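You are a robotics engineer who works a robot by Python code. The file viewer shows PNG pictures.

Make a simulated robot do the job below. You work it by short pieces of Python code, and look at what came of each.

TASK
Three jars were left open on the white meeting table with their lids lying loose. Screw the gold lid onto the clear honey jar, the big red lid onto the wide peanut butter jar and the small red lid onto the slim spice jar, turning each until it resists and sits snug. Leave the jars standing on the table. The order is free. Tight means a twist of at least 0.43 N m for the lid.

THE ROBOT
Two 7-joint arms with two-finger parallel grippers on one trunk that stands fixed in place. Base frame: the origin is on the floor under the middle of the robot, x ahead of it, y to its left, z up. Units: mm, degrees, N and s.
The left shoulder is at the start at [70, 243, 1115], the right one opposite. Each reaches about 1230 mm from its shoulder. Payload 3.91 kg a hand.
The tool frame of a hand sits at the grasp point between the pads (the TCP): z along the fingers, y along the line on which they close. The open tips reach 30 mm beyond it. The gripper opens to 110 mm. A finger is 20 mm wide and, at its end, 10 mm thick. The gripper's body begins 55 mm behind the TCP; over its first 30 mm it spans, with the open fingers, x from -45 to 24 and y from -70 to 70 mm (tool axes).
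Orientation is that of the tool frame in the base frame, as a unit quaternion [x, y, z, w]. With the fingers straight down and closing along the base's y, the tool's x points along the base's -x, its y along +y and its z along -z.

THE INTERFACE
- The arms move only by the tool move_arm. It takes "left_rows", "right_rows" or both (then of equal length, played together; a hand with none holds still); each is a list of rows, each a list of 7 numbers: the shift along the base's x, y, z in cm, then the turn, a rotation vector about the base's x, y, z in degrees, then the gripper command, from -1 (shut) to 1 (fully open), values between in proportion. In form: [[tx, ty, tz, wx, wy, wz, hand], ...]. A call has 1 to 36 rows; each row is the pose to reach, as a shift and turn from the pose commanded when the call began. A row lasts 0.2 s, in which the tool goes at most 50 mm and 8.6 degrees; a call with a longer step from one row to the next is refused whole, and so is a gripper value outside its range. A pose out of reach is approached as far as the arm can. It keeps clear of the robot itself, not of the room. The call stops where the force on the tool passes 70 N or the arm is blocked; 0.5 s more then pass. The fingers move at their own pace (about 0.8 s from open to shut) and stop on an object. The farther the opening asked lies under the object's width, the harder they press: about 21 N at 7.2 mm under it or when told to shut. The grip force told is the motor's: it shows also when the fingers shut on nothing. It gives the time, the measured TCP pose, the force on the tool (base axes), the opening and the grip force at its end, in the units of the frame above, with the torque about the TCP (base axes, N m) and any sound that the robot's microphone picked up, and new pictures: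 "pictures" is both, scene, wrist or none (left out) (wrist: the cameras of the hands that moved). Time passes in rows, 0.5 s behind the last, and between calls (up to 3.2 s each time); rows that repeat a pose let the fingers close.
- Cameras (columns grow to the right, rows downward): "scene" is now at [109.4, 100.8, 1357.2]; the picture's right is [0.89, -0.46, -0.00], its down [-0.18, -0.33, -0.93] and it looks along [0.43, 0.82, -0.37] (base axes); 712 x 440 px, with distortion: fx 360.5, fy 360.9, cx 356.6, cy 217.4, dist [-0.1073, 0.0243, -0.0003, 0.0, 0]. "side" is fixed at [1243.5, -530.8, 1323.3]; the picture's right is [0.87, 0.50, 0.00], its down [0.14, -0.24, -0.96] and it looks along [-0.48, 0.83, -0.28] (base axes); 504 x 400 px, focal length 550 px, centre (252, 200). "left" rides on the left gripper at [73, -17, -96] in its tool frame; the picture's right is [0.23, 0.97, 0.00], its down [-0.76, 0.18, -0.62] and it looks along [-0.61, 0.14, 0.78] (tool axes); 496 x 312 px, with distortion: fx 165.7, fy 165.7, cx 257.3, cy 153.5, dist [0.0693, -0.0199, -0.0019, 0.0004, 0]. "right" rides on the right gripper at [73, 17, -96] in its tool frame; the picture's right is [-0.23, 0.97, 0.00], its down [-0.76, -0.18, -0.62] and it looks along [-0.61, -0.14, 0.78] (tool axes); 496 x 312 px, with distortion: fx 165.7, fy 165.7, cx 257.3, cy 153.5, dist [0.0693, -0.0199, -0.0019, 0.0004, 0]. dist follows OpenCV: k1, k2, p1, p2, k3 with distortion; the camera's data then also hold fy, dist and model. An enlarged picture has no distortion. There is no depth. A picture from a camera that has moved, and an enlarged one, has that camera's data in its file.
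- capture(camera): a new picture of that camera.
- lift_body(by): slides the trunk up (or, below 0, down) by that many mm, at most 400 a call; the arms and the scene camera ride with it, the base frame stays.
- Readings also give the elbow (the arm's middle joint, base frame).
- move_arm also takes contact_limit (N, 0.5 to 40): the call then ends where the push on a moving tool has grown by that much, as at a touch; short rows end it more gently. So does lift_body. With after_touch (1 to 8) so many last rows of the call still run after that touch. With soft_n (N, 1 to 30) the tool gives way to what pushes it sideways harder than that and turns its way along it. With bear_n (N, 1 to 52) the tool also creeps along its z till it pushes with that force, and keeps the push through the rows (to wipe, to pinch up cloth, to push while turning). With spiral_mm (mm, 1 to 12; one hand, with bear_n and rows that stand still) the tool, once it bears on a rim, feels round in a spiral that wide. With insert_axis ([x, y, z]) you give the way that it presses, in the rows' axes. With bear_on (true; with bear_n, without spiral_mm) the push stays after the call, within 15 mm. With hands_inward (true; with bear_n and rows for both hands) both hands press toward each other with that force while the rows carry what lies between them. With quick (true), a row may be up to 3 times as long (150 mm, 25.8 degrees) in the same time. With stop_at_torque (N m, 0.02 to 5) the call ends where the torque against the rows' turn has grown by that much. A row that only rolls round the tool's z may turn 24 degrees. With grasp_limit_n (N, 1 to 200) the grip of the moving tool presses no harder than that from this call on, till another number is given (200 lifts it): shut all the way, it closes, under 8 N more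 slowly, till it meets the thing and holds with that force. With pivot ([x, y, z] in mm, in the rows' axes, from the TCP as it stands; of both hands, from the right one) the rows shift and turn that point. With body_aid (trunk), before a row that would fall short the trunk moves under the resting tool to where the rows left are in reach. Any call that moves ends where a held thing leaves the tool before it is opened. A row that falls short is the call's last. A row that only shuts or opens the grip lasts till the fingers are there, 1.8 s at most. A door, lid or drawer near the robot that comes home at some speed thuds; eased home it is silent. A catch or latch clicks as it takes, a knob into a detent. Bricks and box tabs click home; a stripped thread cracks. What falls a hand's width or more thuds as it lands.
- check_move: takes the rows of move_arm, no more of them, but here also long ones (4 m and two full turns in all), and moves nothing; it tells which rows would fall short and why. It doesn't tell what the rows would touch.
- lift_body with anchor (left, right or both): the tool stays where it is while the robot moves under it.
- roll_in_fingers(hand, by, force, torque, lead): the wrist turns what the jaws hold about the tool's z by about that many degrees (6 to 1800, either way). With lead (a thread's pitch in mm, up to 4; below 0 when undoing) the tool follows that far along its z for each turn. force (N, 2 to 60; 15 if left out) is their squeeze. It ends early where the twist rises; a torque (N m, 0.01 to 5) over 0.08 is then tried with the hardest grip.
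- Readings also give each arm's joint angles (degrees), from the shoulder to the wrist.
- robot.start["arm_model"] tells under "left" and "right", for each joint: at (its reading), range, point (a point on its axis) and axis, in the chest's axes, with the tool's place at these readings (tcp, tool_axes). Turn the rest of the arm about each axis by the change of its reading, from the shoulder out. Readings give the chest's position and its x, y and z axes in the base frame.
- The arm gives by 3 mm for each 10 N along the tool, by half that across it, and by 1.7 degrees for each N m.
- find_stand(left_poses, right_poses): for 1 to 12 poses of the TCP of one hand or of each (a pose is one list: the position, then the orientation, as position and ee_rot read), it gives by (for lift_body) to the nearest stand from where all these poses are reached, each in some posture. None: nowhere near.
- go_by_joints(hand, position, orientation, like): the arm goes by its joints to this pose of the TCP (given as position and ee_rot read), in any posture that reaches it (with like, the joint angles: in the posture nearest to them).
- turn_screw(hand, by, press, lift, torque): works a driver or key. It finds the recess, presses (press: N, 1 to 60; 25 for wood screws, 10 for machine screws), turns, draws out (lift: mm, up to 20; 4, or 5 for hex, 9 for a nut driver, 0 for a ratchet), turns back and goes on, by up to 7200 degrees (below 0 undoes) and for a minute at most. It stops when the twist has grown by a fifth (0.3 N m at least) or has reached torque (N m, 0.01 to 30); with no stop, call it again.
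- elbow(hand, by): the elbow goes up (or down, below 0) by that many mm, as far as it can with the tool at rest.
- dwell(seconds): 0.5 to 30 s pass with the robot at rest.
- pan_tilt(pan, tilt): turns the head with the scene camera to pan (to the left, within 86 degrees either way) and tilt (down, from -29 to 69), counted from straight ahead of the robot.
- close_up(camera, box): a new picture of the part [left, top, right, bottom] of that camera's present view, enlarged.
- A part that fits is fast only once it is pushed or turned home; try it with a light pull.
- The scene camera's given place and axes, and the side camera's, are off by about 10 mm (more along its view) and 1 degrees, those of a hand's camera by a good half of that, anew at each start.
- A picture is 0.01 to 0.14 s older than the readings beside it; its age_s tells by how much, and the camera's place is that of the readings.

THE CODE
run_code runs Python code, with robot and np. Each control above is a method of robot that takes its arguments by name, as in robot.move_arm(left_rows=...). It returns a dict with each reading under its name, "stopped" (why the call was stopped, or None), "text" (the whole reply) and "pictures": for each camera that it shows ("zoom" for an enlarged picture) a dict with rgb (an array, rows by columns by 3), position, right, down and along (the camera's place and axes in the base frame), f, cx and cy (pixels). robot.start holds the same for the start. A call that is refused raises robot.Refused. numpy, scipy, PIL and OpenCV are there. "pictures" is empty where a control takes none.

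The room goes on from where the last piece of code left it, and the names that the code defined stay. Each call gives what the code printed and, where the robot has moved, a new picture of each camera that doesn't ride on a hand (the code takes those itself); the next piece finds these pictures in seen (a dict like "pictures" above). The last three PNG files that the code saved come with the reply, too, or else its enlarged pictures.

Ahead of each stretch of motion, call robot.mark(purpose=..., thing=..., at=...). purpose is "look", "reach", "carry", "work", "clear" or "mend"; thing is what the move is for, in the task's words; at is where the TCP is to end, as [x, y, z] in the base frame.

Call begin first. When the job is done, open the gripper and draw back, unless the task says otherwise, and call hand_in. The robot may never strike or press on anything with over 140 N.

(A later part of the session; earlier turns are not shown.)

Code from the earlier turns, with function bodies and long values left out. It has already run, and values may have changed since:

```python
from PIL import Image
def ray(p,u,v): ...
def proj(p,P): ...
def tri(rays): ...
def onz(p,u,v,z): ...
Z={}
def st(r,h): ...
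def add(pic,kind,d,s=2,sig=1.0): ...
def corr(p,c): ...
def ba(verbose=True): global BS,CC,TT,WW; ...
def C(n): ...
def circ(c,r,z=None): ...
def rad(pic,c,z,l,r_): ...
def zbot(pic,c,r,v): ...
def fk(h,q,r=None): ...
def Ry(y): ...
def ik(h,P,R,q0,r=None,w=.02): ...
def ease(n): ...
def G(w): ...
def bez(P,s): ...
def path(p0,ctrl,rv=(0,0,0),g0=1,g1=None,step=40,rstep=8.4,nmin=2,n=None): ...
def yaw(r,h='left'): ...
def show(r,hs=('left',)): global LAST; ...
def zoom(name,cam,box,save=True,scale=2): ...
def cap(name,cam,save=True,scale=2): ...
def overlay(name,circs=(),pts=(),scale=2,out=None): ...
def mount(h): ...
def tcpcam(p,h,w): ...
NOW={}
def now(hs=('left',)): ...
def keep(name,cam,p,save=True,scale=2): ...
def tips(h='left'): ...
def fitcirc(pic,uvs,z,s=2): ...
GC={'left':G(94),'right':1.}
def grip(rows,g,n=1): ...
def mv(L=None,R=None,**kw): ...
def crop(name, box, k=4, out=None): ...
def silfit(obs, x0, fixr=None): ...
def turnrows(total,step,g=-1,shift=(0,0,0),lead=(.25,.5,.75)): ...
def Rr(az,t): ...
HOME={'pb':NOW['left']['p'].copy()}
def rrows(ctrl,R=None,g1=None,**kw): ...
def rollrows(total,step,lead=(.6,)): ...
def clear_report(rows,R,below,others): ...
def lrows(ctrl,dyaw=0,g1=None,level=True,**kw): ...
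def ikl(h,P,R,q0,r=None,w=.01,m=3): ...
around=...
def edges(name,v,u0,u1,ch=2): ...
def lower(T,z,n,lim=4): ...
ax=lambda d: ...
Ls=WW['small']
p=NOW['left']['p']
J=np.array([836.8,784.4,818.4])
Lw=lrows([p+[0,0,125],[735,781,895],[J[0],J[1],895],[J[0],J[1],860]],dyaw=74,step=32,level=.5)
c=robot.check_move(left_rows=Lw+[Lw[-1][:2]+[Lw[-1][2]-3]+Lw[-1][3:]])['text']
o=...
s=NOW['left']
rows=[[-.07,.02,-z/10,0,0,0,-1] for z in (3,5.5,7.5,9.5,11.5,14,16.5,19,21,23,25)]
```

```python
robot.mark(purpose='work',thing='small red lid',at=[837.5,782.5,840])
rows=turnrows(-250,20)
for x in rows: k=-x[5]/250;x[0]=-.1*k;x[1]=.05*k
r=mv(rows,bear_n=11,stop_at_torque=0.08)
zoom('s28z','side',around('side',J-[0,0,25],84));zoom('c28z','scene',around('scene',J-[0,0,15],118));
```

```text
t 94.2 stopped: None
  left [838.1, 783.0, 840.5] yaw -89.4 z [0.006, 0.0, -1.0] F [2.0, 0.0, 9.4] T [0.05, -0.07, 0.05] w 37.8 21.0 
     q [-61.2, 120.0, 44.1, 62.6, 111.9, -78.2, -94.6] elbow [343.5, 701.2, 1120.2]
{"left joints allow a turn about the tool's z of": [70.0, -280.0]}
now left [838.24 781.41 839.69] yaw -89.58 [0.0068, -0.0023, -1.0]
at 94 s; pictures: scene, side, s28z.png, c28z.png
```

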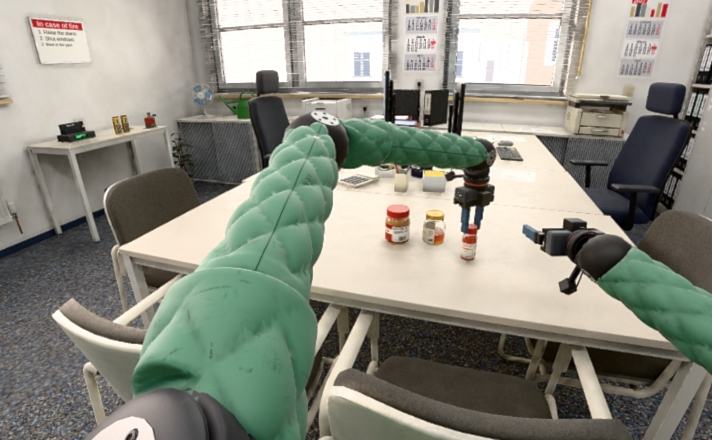

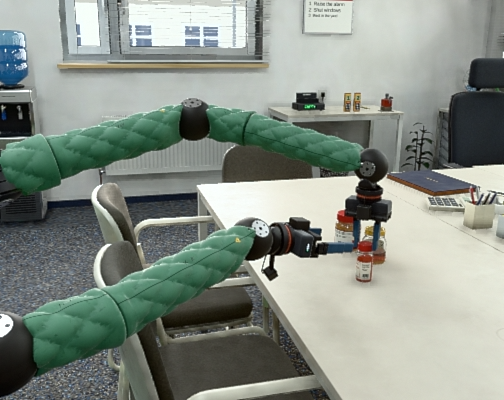

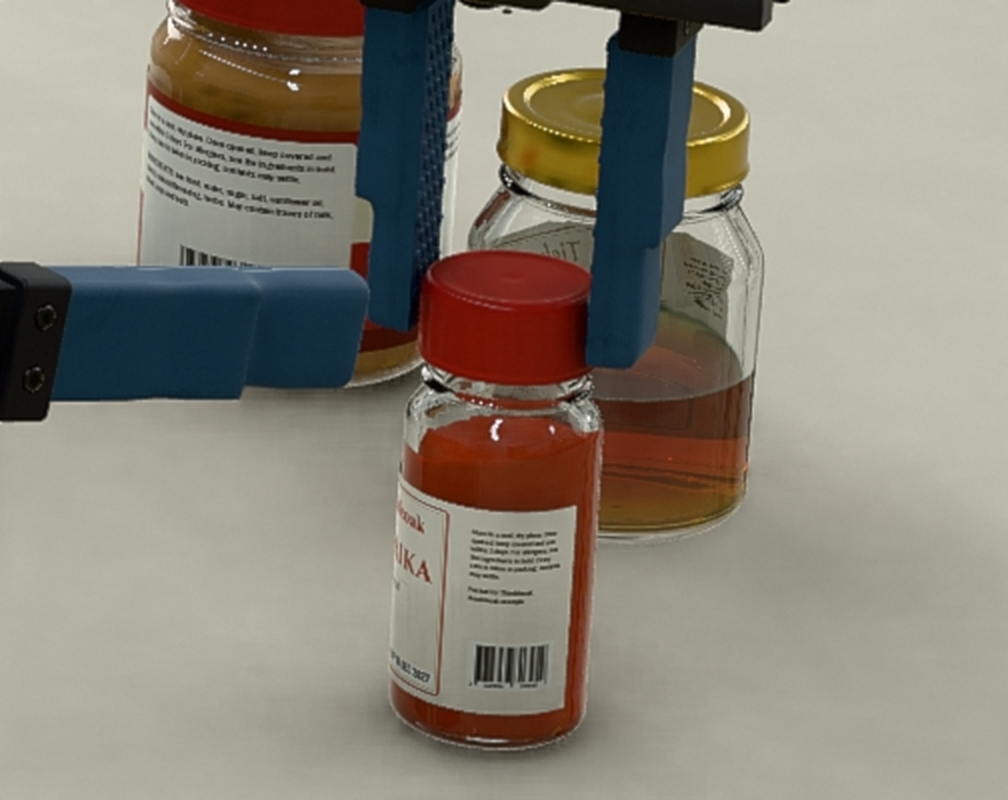

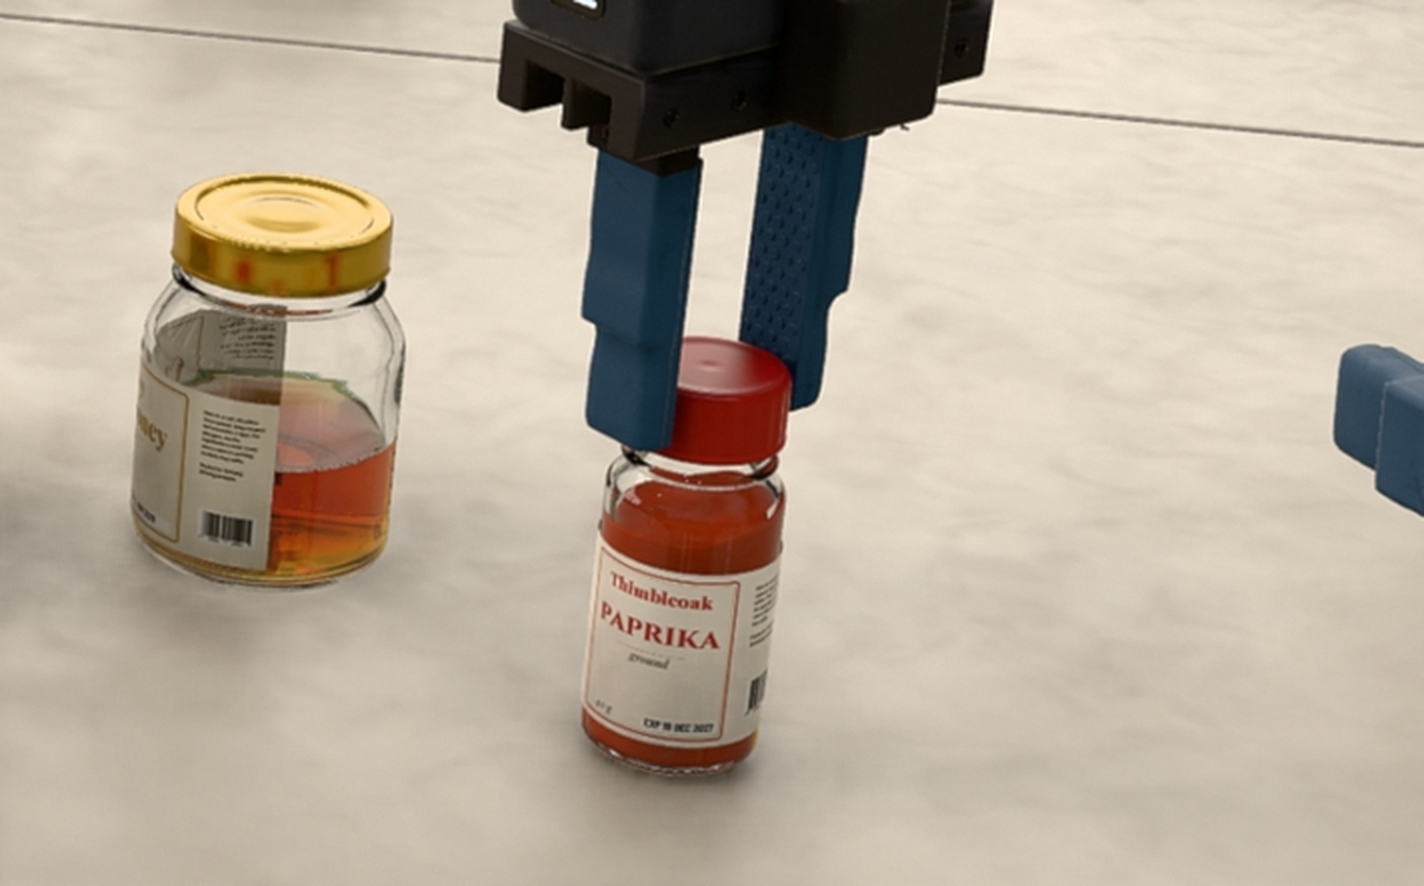

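```python
now(('right',));HOME['spice']=NOW['left']['p'].copy()
sr=NOW['right'];Gp=sr['p']+14*sr['R'][:,2];hd=sr['R'][:,2]*[1,1,0];hd/=np.linalg.norm(hd)
p=NOW['left']['p'];E=Gp+[0,0,84]+.5*sr['R'][:,1]
Lw=lrows([p+[5,-15,140],E+170*hd,E],dyaw=22,step=36,level=.6)
Rw=[[0,0,0,0,0,0,GC['right']+(G(76)-GC['right'])*float(e)] for e in ease(len(Lw))]
clear_report(Lw,21.5,120.5,{'pb':40,'honey':35});c=robot.check_move(left_rows=Lw,right_rows=Rw)['text'];print(c)
if c.startswith('every'):
    robot.mark(purpose='carry',thing='spice jar',at=E.tolist())
    r=mv(Lw,Rw)
    s=NOW['left'];ax=lambda d:s['p']+s['R'][:,2]*d
    sr=NOW['right'];print('in right tool',sr['R'].T@(ax(84)-sr['p']))
    zoom('r29z','right',[130,50,390,214],save=False);overlay('r29z',[circ(ax(60),21.5),circ(ax(84),21.5),circ(ax(112),21.5)],tips('right'))
    zoom('s29z','side',[280,185,385,268]);
```

```text
now right [827.45 524.51 913.65] yaw 62.52 [0.4915, 0.8525, -0.1778]
[838.64 780.39 848.19] bottom 728 fingers 184 {'pb': 175, 'honey': 87}
[840.01 777.7  865.06] bottom 745 fingers 182 {'pb': 178, 'honey': 90}
[843.54 771.67 889.78] bottom 769 fingers 177 {'pb': 185, 'honey': 96}
[850.89 758.89 920.65] bottom 800 fingers 167 {'pb': 200, 'honey': 110}
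[860.15 739.46 947.2 ] bottom 827 fingers 152 {'pb': 221, 'honey': 131}
[868.72 713.27 967.4 ] bottom 847 fingers 133 {'pb': 248, 'honey': 158}
[873.54 682.17 980.74] bottom 860 fingers 109 {'pb': 278, 'honey': 190}
[872.96 648.86 988.52] bottom 868 fingers 83 {'pb': 307, 'honey': 222}
[866.97 615.4  992.59] bottom 872 fingers 58 {'pb': 336, 'honey': 254}
[856.38 582.88 994.45] bottom 874 fingers 36 {'pb': 362, 'honey': 285}
[845.99 559.38 995.02] bottom 875 fingers 28 {'pb': 381, 'honey': 308}
[838.1  544.17 995.15] bottom 875 fingers 28 {'pb': 394, 'honey': 322}
[833.9  536.7  995.16] bottom 875 fingers 28 {'pb': 400, 'honey': 330}
every row is in reach
t 97.2 stopped: None
  left [832.5, 537.5, 991.1] yaw -67.6 z [-0.005, 0.003, -1.0] F [0.8, -0.2, -1.9] T [0.01, 0.02, -0.03] w 37.8 21.3 
     q [-43.0, 129.3, 37.3, 83.5, 118.6, -81.5, -50.2] elbow [338.7, 648.7, 1251.3]
  right [827.1, 523.9, 913.1] yaw 61.8 z [0.492, 0.852, -0.179] F [-1.0, 0.6, 0.4] T [0.0, 0.01, 0.0] w 77.5 0.1 
     q [78.0, -9.0, -79.8, 71.4, 27.4, -25.1, 47.2] elbow [586.7, -123.6, 900.0]
{"left joints allow a turn about the tool's z of": [120.0, -230.0], "right joints allow a turn about the tool's z of": [80.0, -180.0]}
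now left [831.42 536.38 991.57] yaw -67.61 [-0.0051, 0.0034, -1.0]
now right [827.05 525.18 912.17] yaw 61.90 [0.4928, 0.852, -0.1765]
in right tool [ 2.41  2.35 12.54]
at 97 s; pictures: scene, side, r29z.png, s29z.png
```

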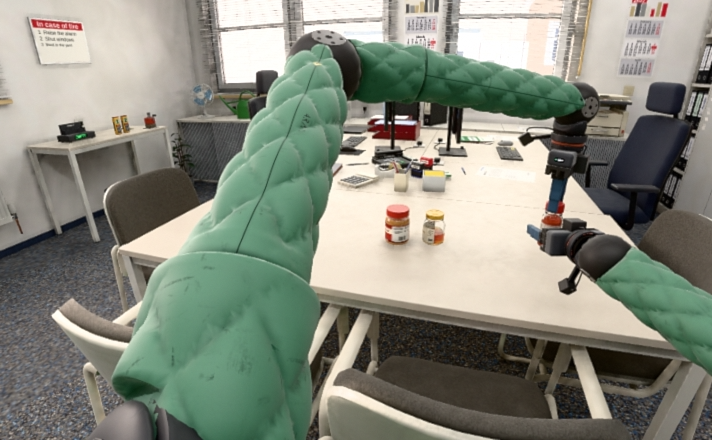

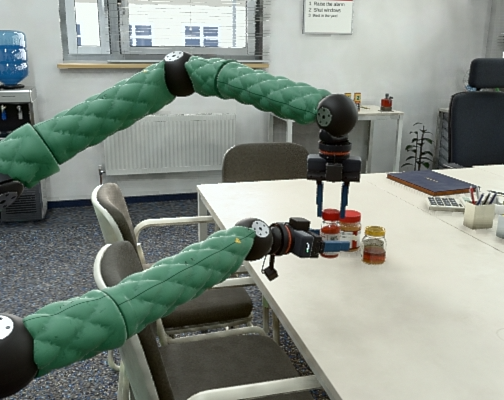

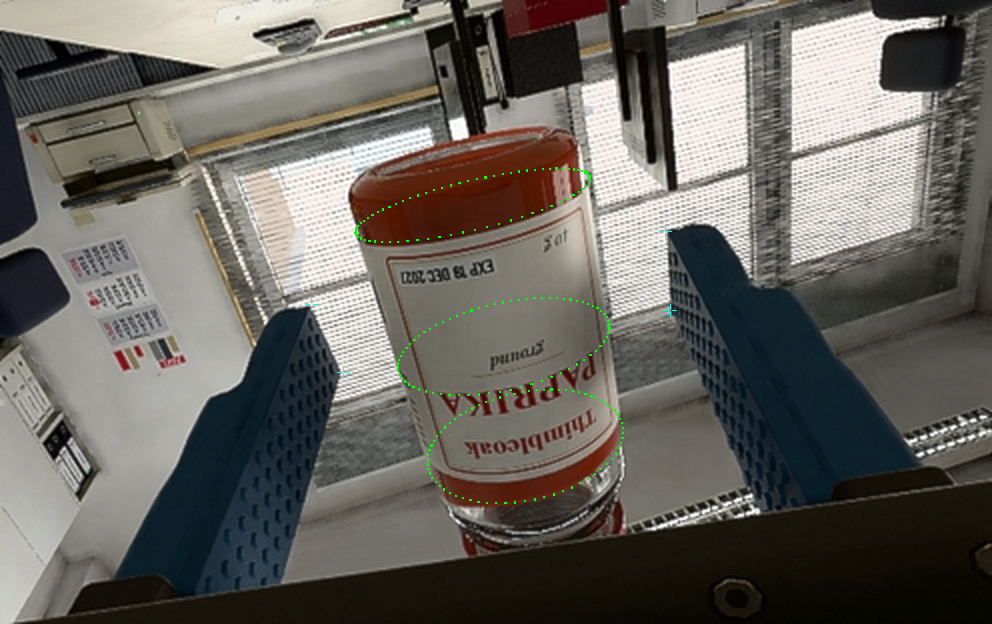

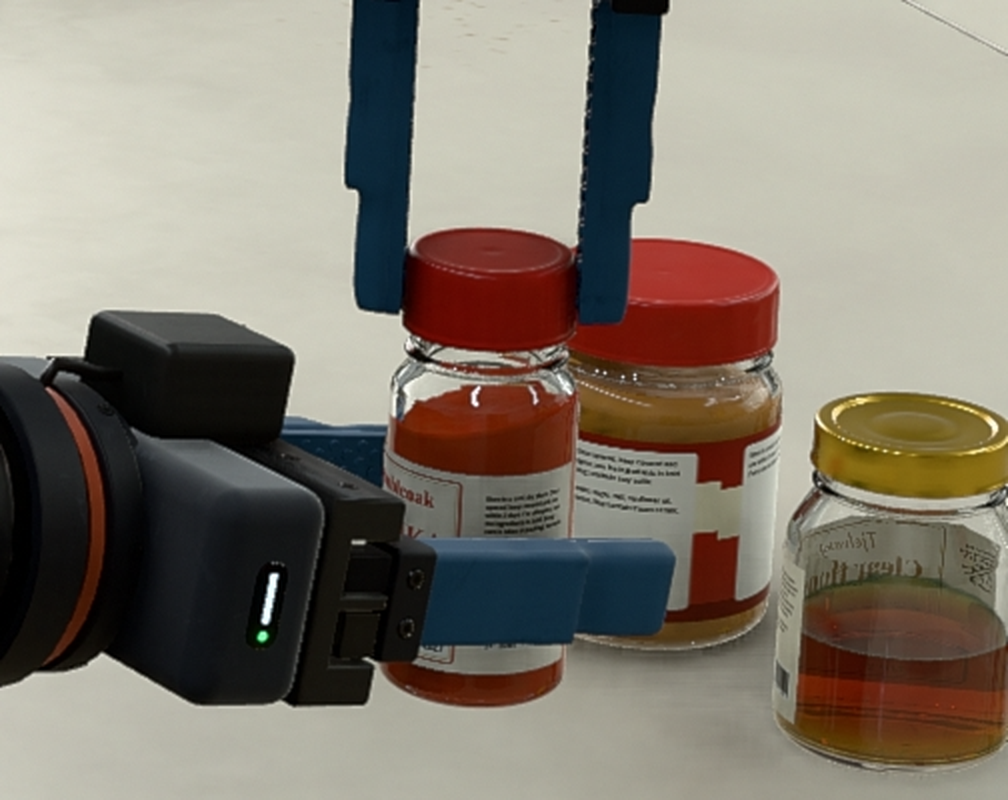

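```python
d=[float(x) for x in sr['R'][:,1]*.19]
robot.mark(purpose='reach',thing='spice jar',at=(sr['p']+1.9*sr['R'][:,1]).tolist())
r=mv(None,[d+[0,0,0,G(58)],d+[0,0,0,-1]]);show(r,('left',));now(('left',));cap('r30','right')
if 37<r['right_width']<46:
    robot.mark(purpose='work',thing='small red lid',at=NOW['left']['p'].tolist())
    rows=rollrows(108,6,lead=(.4,.6,.8))
    for x in rows:x[2]=-.32*abs(x[5])/360
    r=mv(rows,stop_at_torque=0.2);show(r,('right',));now(('right',))
zoom('s31z','side',[290,185,374,252]);cap('r31','right');
```

```text
t 98.3 stopped: None
  right [824.5, 526.0, 913.3] yaw 61.5 z [0.494, 0.85, -0.18] F [-0.3, -1.5, -0.3] T [0.06, -0.03, 0.01] w 41.3 21.4 
     q [77.9, -9.1, -79.7, 71.6, 27.3, -25.4, 47.2] elbow [589.2, -120.0, 902.3]
{"right joints allow a turn about the tool's z of": [80.0, -180.0]}
now right [825.5  526.26 913.65] yaw 61.51 [0.4927, 0.8515, -0.1793]
t 98.3 stopped: None
  left [832.7, 538.0, 991.3] yaw -67.7 z [-0.005, 0.003, -1.0] F [0.6, 1.4, -0.7] T [0.04, 0.0, -0.02] w 37.8 20.7 
     q [-43.0, 129.3, 37.3, 83.4, 118.6, -81.5, -50.3] elbow [338.7, 648.7, 1251.3]
{"right joints allow a turn about the tool's z of": [80.0, -180.0]}
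now left [832.69 537.7  990.81] yaw -67.65 [-0.0049, 0.0029, -1.0]
t 100.1 stopped: stopped in row 7 (left hand): the torque grew by the amount asked; the commanded pose is now the measured one
  left [832.9, 539.0, 991.8] yaw -93.2 z [-0.007, 0.004, -1.0] F [-1.5, -1.8, -1.0] T [-0.2, 0.1, -0.24] w 37.8 21.6 
     q [-44.6, 128.1, 40.5, 83.4, 116.7, -83.2, -75.0] elbow [339.7, 655.0, 1236.2]
{"left joints allow a turn about the tool's z of": [100.0, -260.0], 'stopped in row 7 (left hand)': 'the torque grew by the amount asked; the commanded pose is now the measured one'}
now left [833.08 538.38 992.43] yaw -93.23 [-0.0075, 0.0024, -1.0]
t 100.1 stopped: stopped in row 7 (left hand): the torque grew by the amount asked; the commanded pose is now the measured one
  right [825.1, 525.7, 914.7] yaw 60.3 z [0.495, 0.85, -0.178] F [1.1, 1.4, -0.3] T [0.06, -0.02, 0.22] w 41.3 20.4 
     q [77.9, -9.0, -79.6, 71.7, 27.3, -25.5, 47.3] elbow [589.2, -120.0, 902.3]
{"left joints allow a turn about the tool's z of": [100.0, -260.0], 'stopped in row 7 (left hand)': 'the torque grew by the amount asked; the commanded pose is now the measured one'}
now right [824.59 525.53 915.01] yaw 60.44 [0.4924, 0.8523, -0.1764]
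at 100 s; pictures: scene, side, r30.png, s31z.png, r31.png
```

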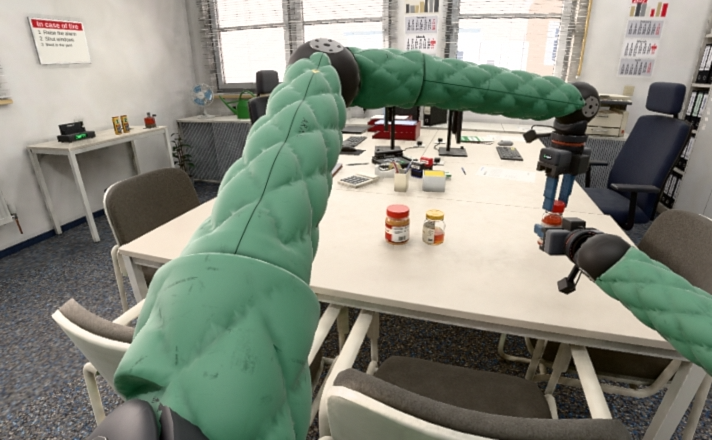

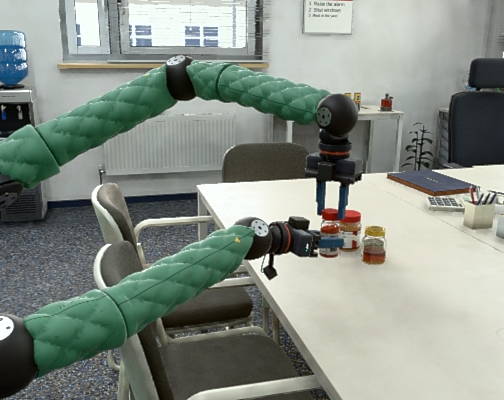

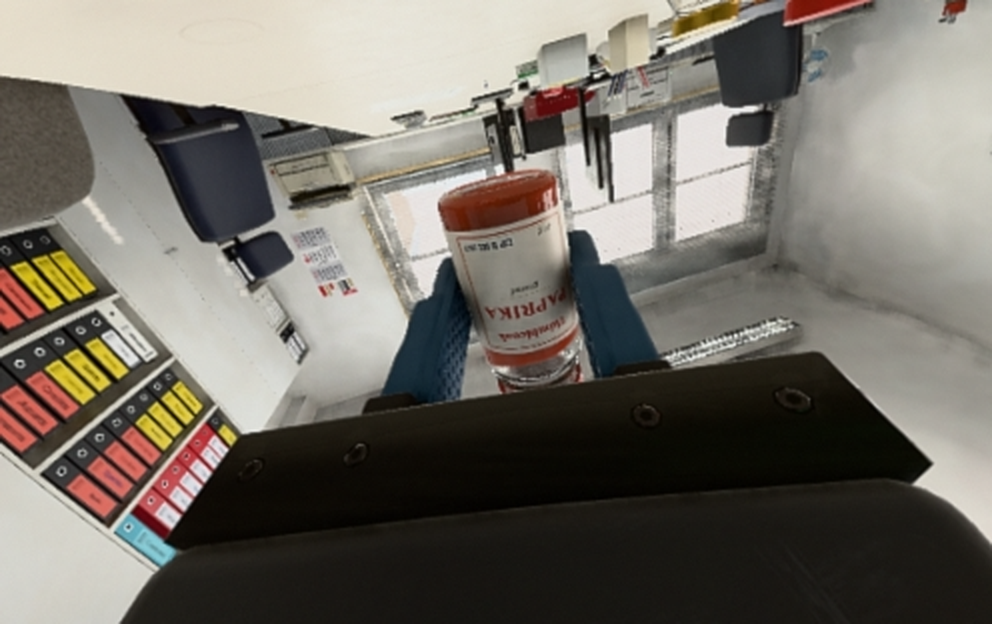

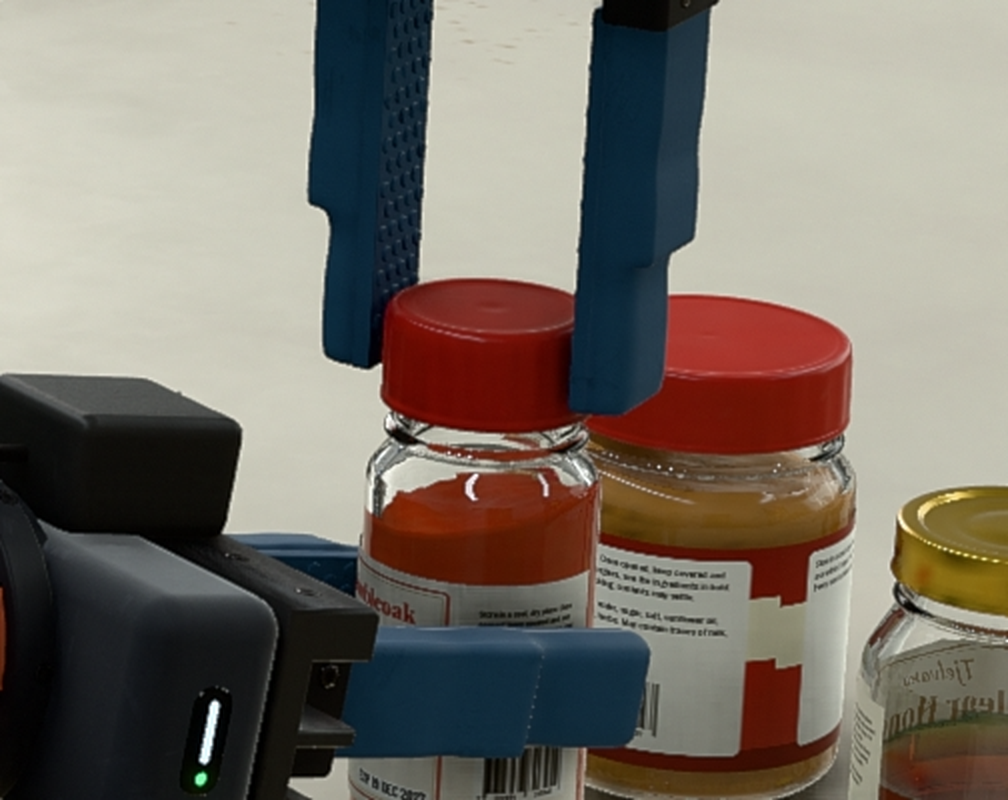

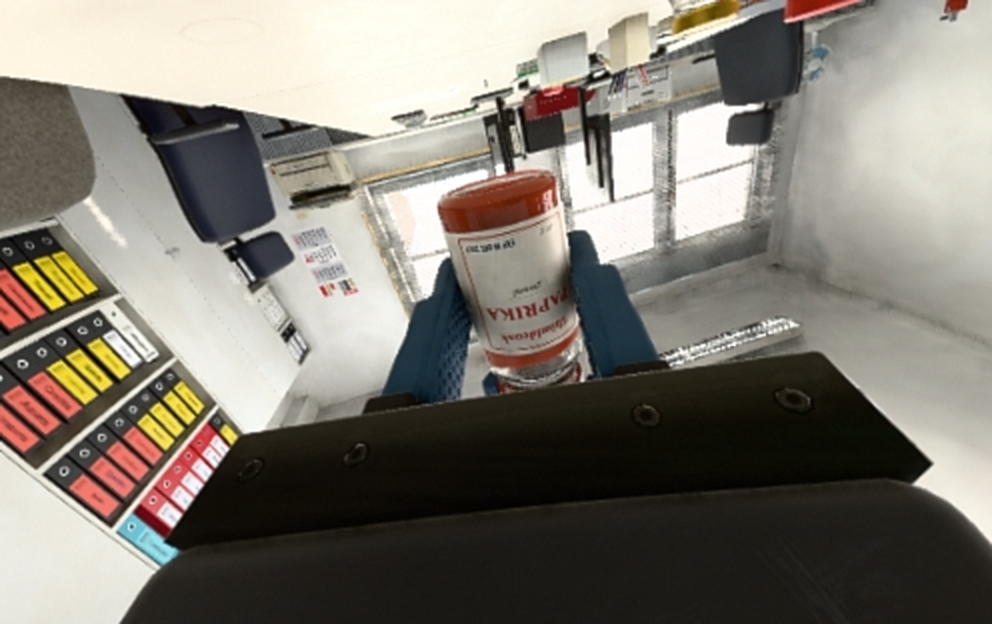

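```python
zoom('r31z','right',[190,70,330,200],save=False);zoom('l31z','left',[200,80,310,160],save=False)
r=mv(rollrows(6,1.5,lead=()),stop_at_torque=1.0);show(r,('right',));now(('right',))
zoom('r32z','right',[190,70,330,200],save=False);zoom('l32z','left',[200,80,310,160],save=False)
Image.fromarray(np.vstack([np.hstack([Z['r31z']['rgb'],Z['l31z']['rgb']]),np.hstack([Z['r32z']['rgb'],Z['l32z']['rgb']])])).resize((1488,936),Image.LANCZOS).save('cmp.png')
```

```text
t 101.3 stopped: None
  left [833.7, 537.3, 992.2] yaw -98.1 z [-0.008, 0.001, -1.0] F [0.3, -0.3, 2.5] T [-0.03, -0.03, 0.28] w 37.8 21.0 
     q [-45.0, 127.8, 41.2, 83.3, 116.5, -83.4, -80.0] elbow [337.9, 653.9, 1233.0]
{"left joints allow a turn about the tool's z of": [90.0, -260.0]}
now left [831.72 538.12 992.02] yaw -98.26 [-0.0057, -0.0008, -1.0]
t 101.3 stopped: None
  right [824.4, 525.0, 914.2] yaw 60.8 z [0.506, 0.842, -0.184] F [-1.0, 1.1, -3.1] T [-0.06, -0.03, -0.25] w 41.3 20.5 
     q [77.5, -9.2, -79.2, 71.8, 26.2, -26.6, 47.7] elbow [586.9, -120.8, 899.8]
{"left joints allow a turn about the tool's z of": [90.0, -260.0]}
now right [825.24 525.79 913.2 ] yaw 61.21 [0.5061, 0.8429, -0.1828]
at 101 s; pictures: scene, side, cmp.png
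```

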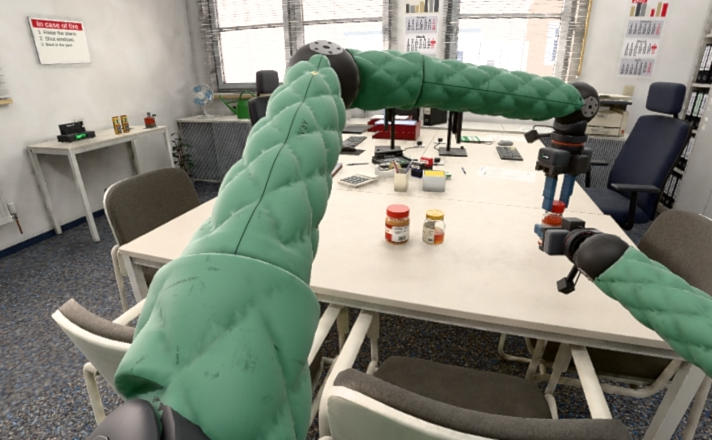

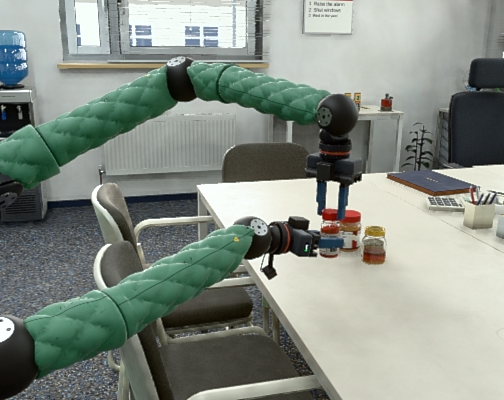

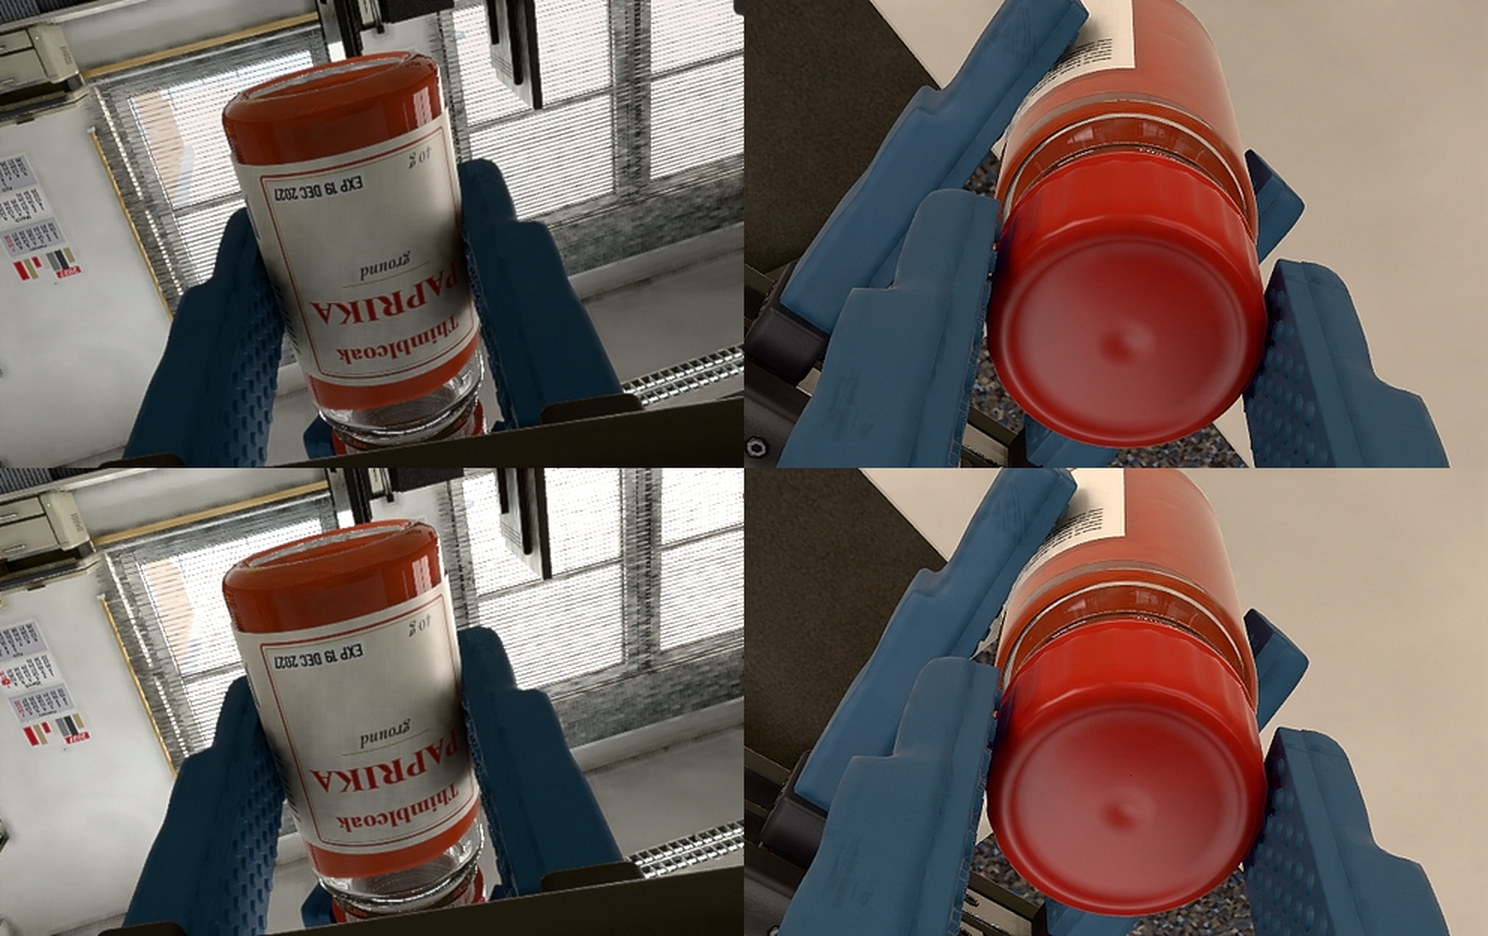

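```python
def pair(n,m):
    zoom('r%dz'%n,'right',[190,70,330,200],save=False);zoom('l%dz'%n,'left',[200,80,310,160],save=False)
    Image.fromarray(np.vstack([np.hstack([Z['r%dz'%k]['rgb'],Z['l%dz'%k]['rgb']]) for k in (m,n)])).resize((1488,936),Image.LANCZOS).save('cmp.png')
r=mv(rollrows(12,1.5,lead=()),stop_at_torque=0.5);show(r,('right',));now(('right',))
pair(33,32)
```

```text
t 103.2 stopped: None
  left [834.1, 537.4, 992.4] yaw -110.1 z [-0.003, -0.002, -1.0] F [1.7, -2.7, -0.8] T [-0.02, -0.03, 0.45] w 37.8 21.0 
     q [-45.7, 127.3, 42.5, 83.4, 115.7, -83.7, -91.6] elbow [340.5, 657.7, 1229.4]
{"left joints allow a turn about the tool's z of": [80.0, -280.0]}
now left [832.23 537.85 992.19] yaw -110.20 [0.0007, -0.0013, -1.0]
t 103.2 stopped: None
  right [824.9, 525.0, 914.7] yaw 60.5 z [0.51, 0.84, -0.183] F [-0.9, 1.9, -0.6] T [-0.14, -0.03, -0.35] w 41.3 20.1 
     q [77.5, -9.2, -79.1, 71.8, 26.1, -26.8, 47.7] elbow [586.9, -120.8, 899.8]
{"left joints allow a turn about the tool's z of": [80.0, -280.0]}
now right [826.54 525.18 913.91] yaw 60.79 [0.509, 0.8414, -0.1817]
at 103 s; pictures: scene, side, cmp.png
```

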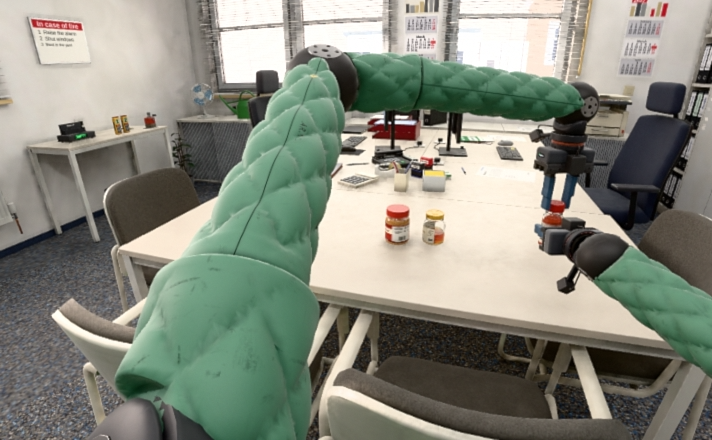

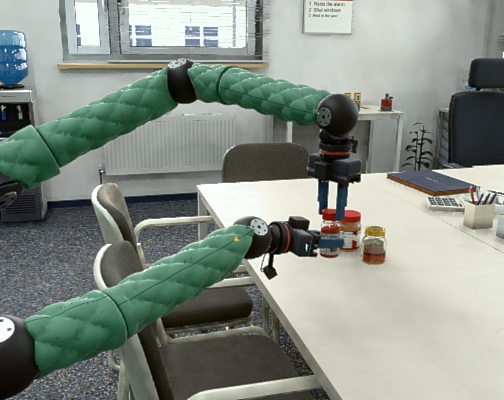

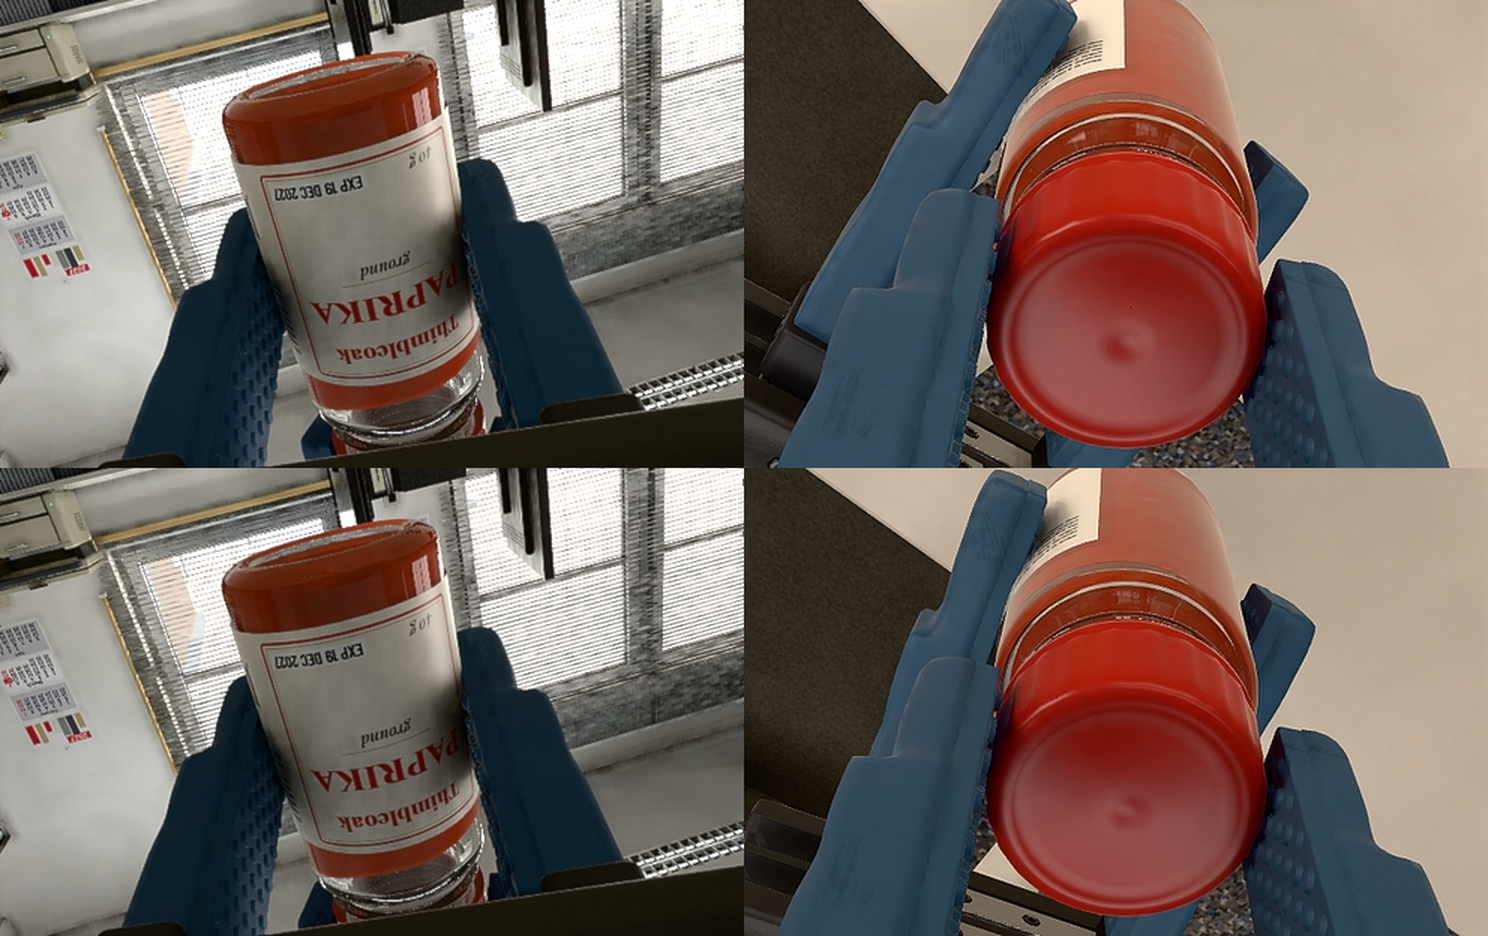

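```python
r=mv(rollrows(16,2,lead=()),stop_at_torque=0.35);show(r,('right',));now(('right',))
pair(34,33)
```

```text
t 105.8 stopped: None
  left [833.1, 537.6, 992.6] yaw -125.7 z [-0.001, 0.006, -1.0] F [3.1, -2.0, 0.7] T [-0.08, -0.15, 0.64] w 38.2 20.7 
     q [-46.5, 126.9, 44.0, 83.5, 114.6, -84.5, -106.6] elbow [337.6, 661.4, 1225.2]
{"left joints allow a turn about the tool's z of": [60.0, -290.0]}
now left [831.75 537.4  992.66] yaw -125.78 [-0.0013, 0.0055, -1.0]
t 105.8 stopped: None
  right [825.9, 524.9, 913.9] yaw 59.8 z [0.514, 0.838, -0.183] F [-2.6, 2.7, -1.9] T [-0.15, -0.09, -0.56] w 42.2 21.0 
     q [77.3, -9.3, -78.8, 71.8, 25.5, -27.2, 47.9] elbow [586.9, -120.7, 895.9]
{"left joints allow a turn about the tool's z of": [60.0, -290.0]}
now right [825.26 525.75 914.41] yaw 59.77 [0.5141, 0.8383, -0.1814]
at 106 s; pictures: scene, side, cmp.png
```

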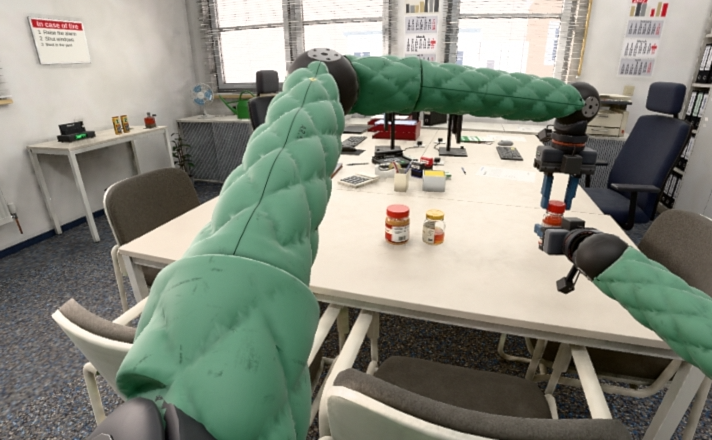

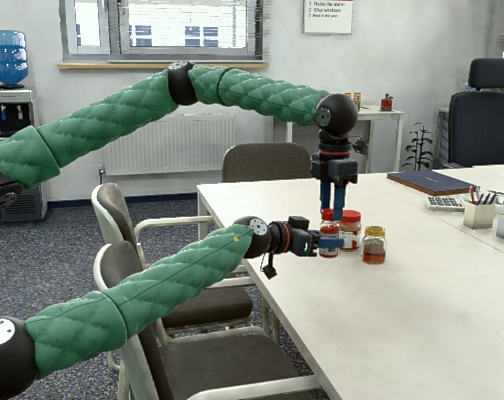

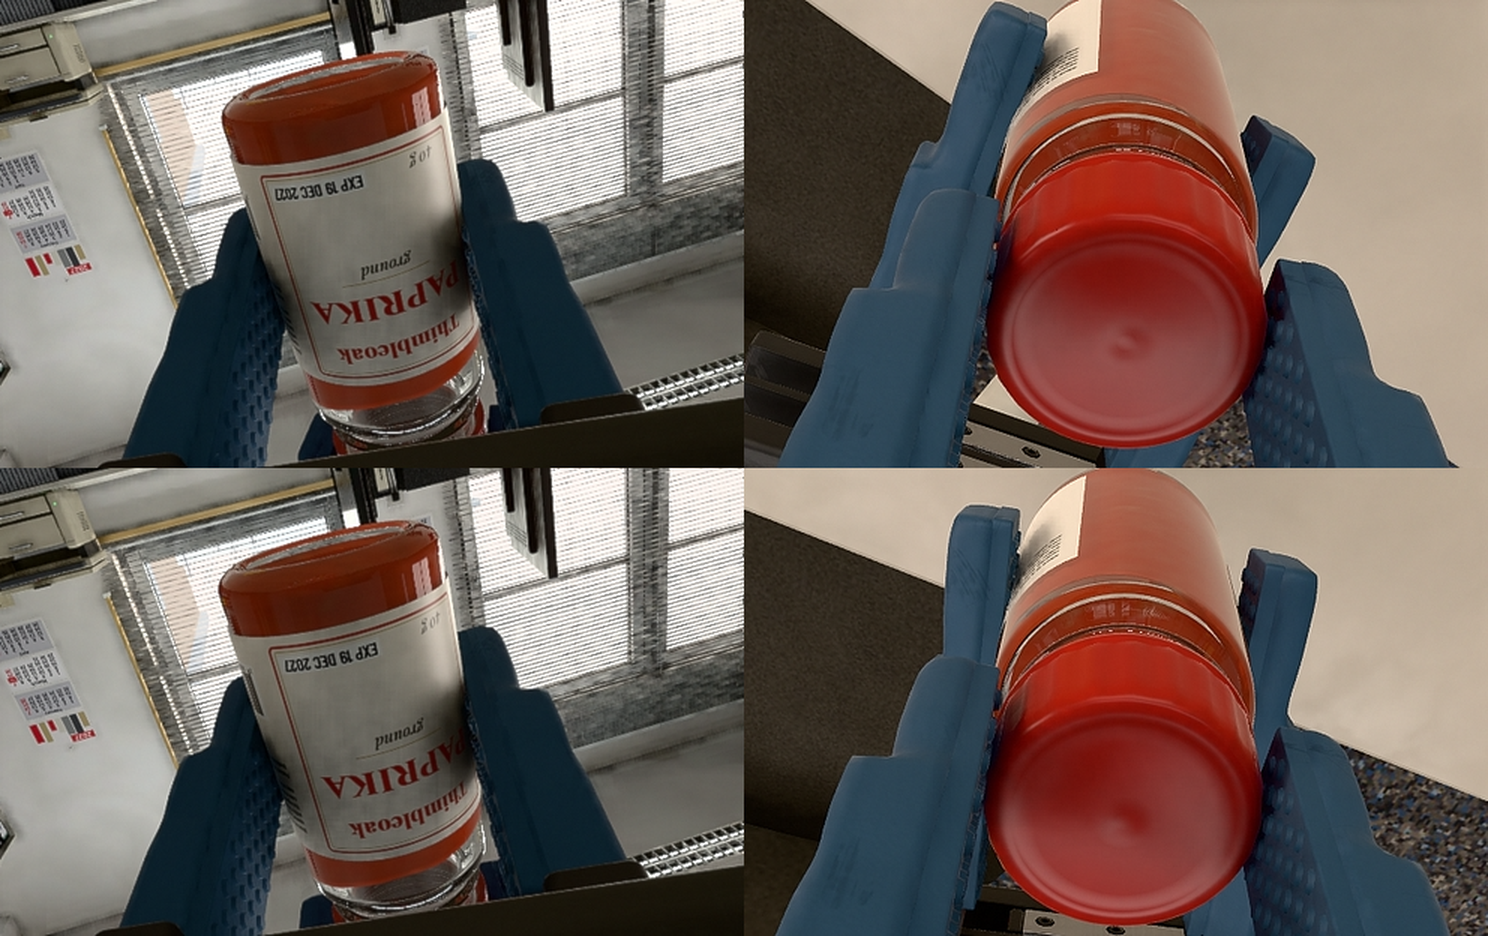

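```python
robot.mark(purpose='clear',thing='spice jar',at=NOW['right']['p'].tolist())
r=mv(None,[[0,0,0,0,0,0,G(80)]]);show(r,('left',));now(('left',))
s=NOW['left'];ax=lambda d:s['p']+s['R'][:,2]*d
zoom('r35z','right',[130,50,390,214],save=False);overlay('r35z',[circ(ax(60),21.5),circ(ax(84),21.5),circ(ax(112),21.5)],tips('right'))
zoom('s35z','side',[280,185,385,268],save=False);overlay('s35z',[circ(ax(17.5),19),circ(ax(60),21.5),circ(ax(117),21.5)])
```

```text
t 107.3 stopped: None
  right [825.3, 525.3, 914.5] yaw 59.3 z [0.526, 0.83, -0.186] F [-0.1, 0.6, 0.5] T [0.01, 0.01, -0.03] w 80.1 0.1 
     q [77.0, -9.5, -78.3, 72.0, 24.6, -28.3, 48.3] elbow [584.6, -115.9, 895.4]
{'left_mean force': [0.47, -0.81, -0.93], 'right_mean force': [-0.48, 0.36, -0.6], "right joints allow a turn about the tool's z of": [80.0, -180.0]}
now right [824.95 524.56 914.52] yaw 59.82 [0.5241, 0.8313, -0.1853]
t 107.3 stopped: None
  left [832.8, 537.6, 992.0] yaw -126.5 z [-0.004, 0.007, -1.0] F [-0.3, -0.3, -2.4] T [0.02, -0.04, -0.01] w 38.2 20.9 
     q [-46.5, 126.8, 44.1, 83.5, 114.4, -84.7, -107.6] elbow [335.5, 660.1, 1222.5]
{'left_mean force': [0.47, -0.81, -0.93], 'right_mean force': [-0.48, 0.36, -0.6], "right joints allow a turn about the tool's z of": [80.0, -180.0]}
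now left [831.94 537.79 991.03] yaw -126.72 [-0.0041, 0.0086, -1.0]
at 107 s; pictures: scene, side, r35z.png, s35z.png
```

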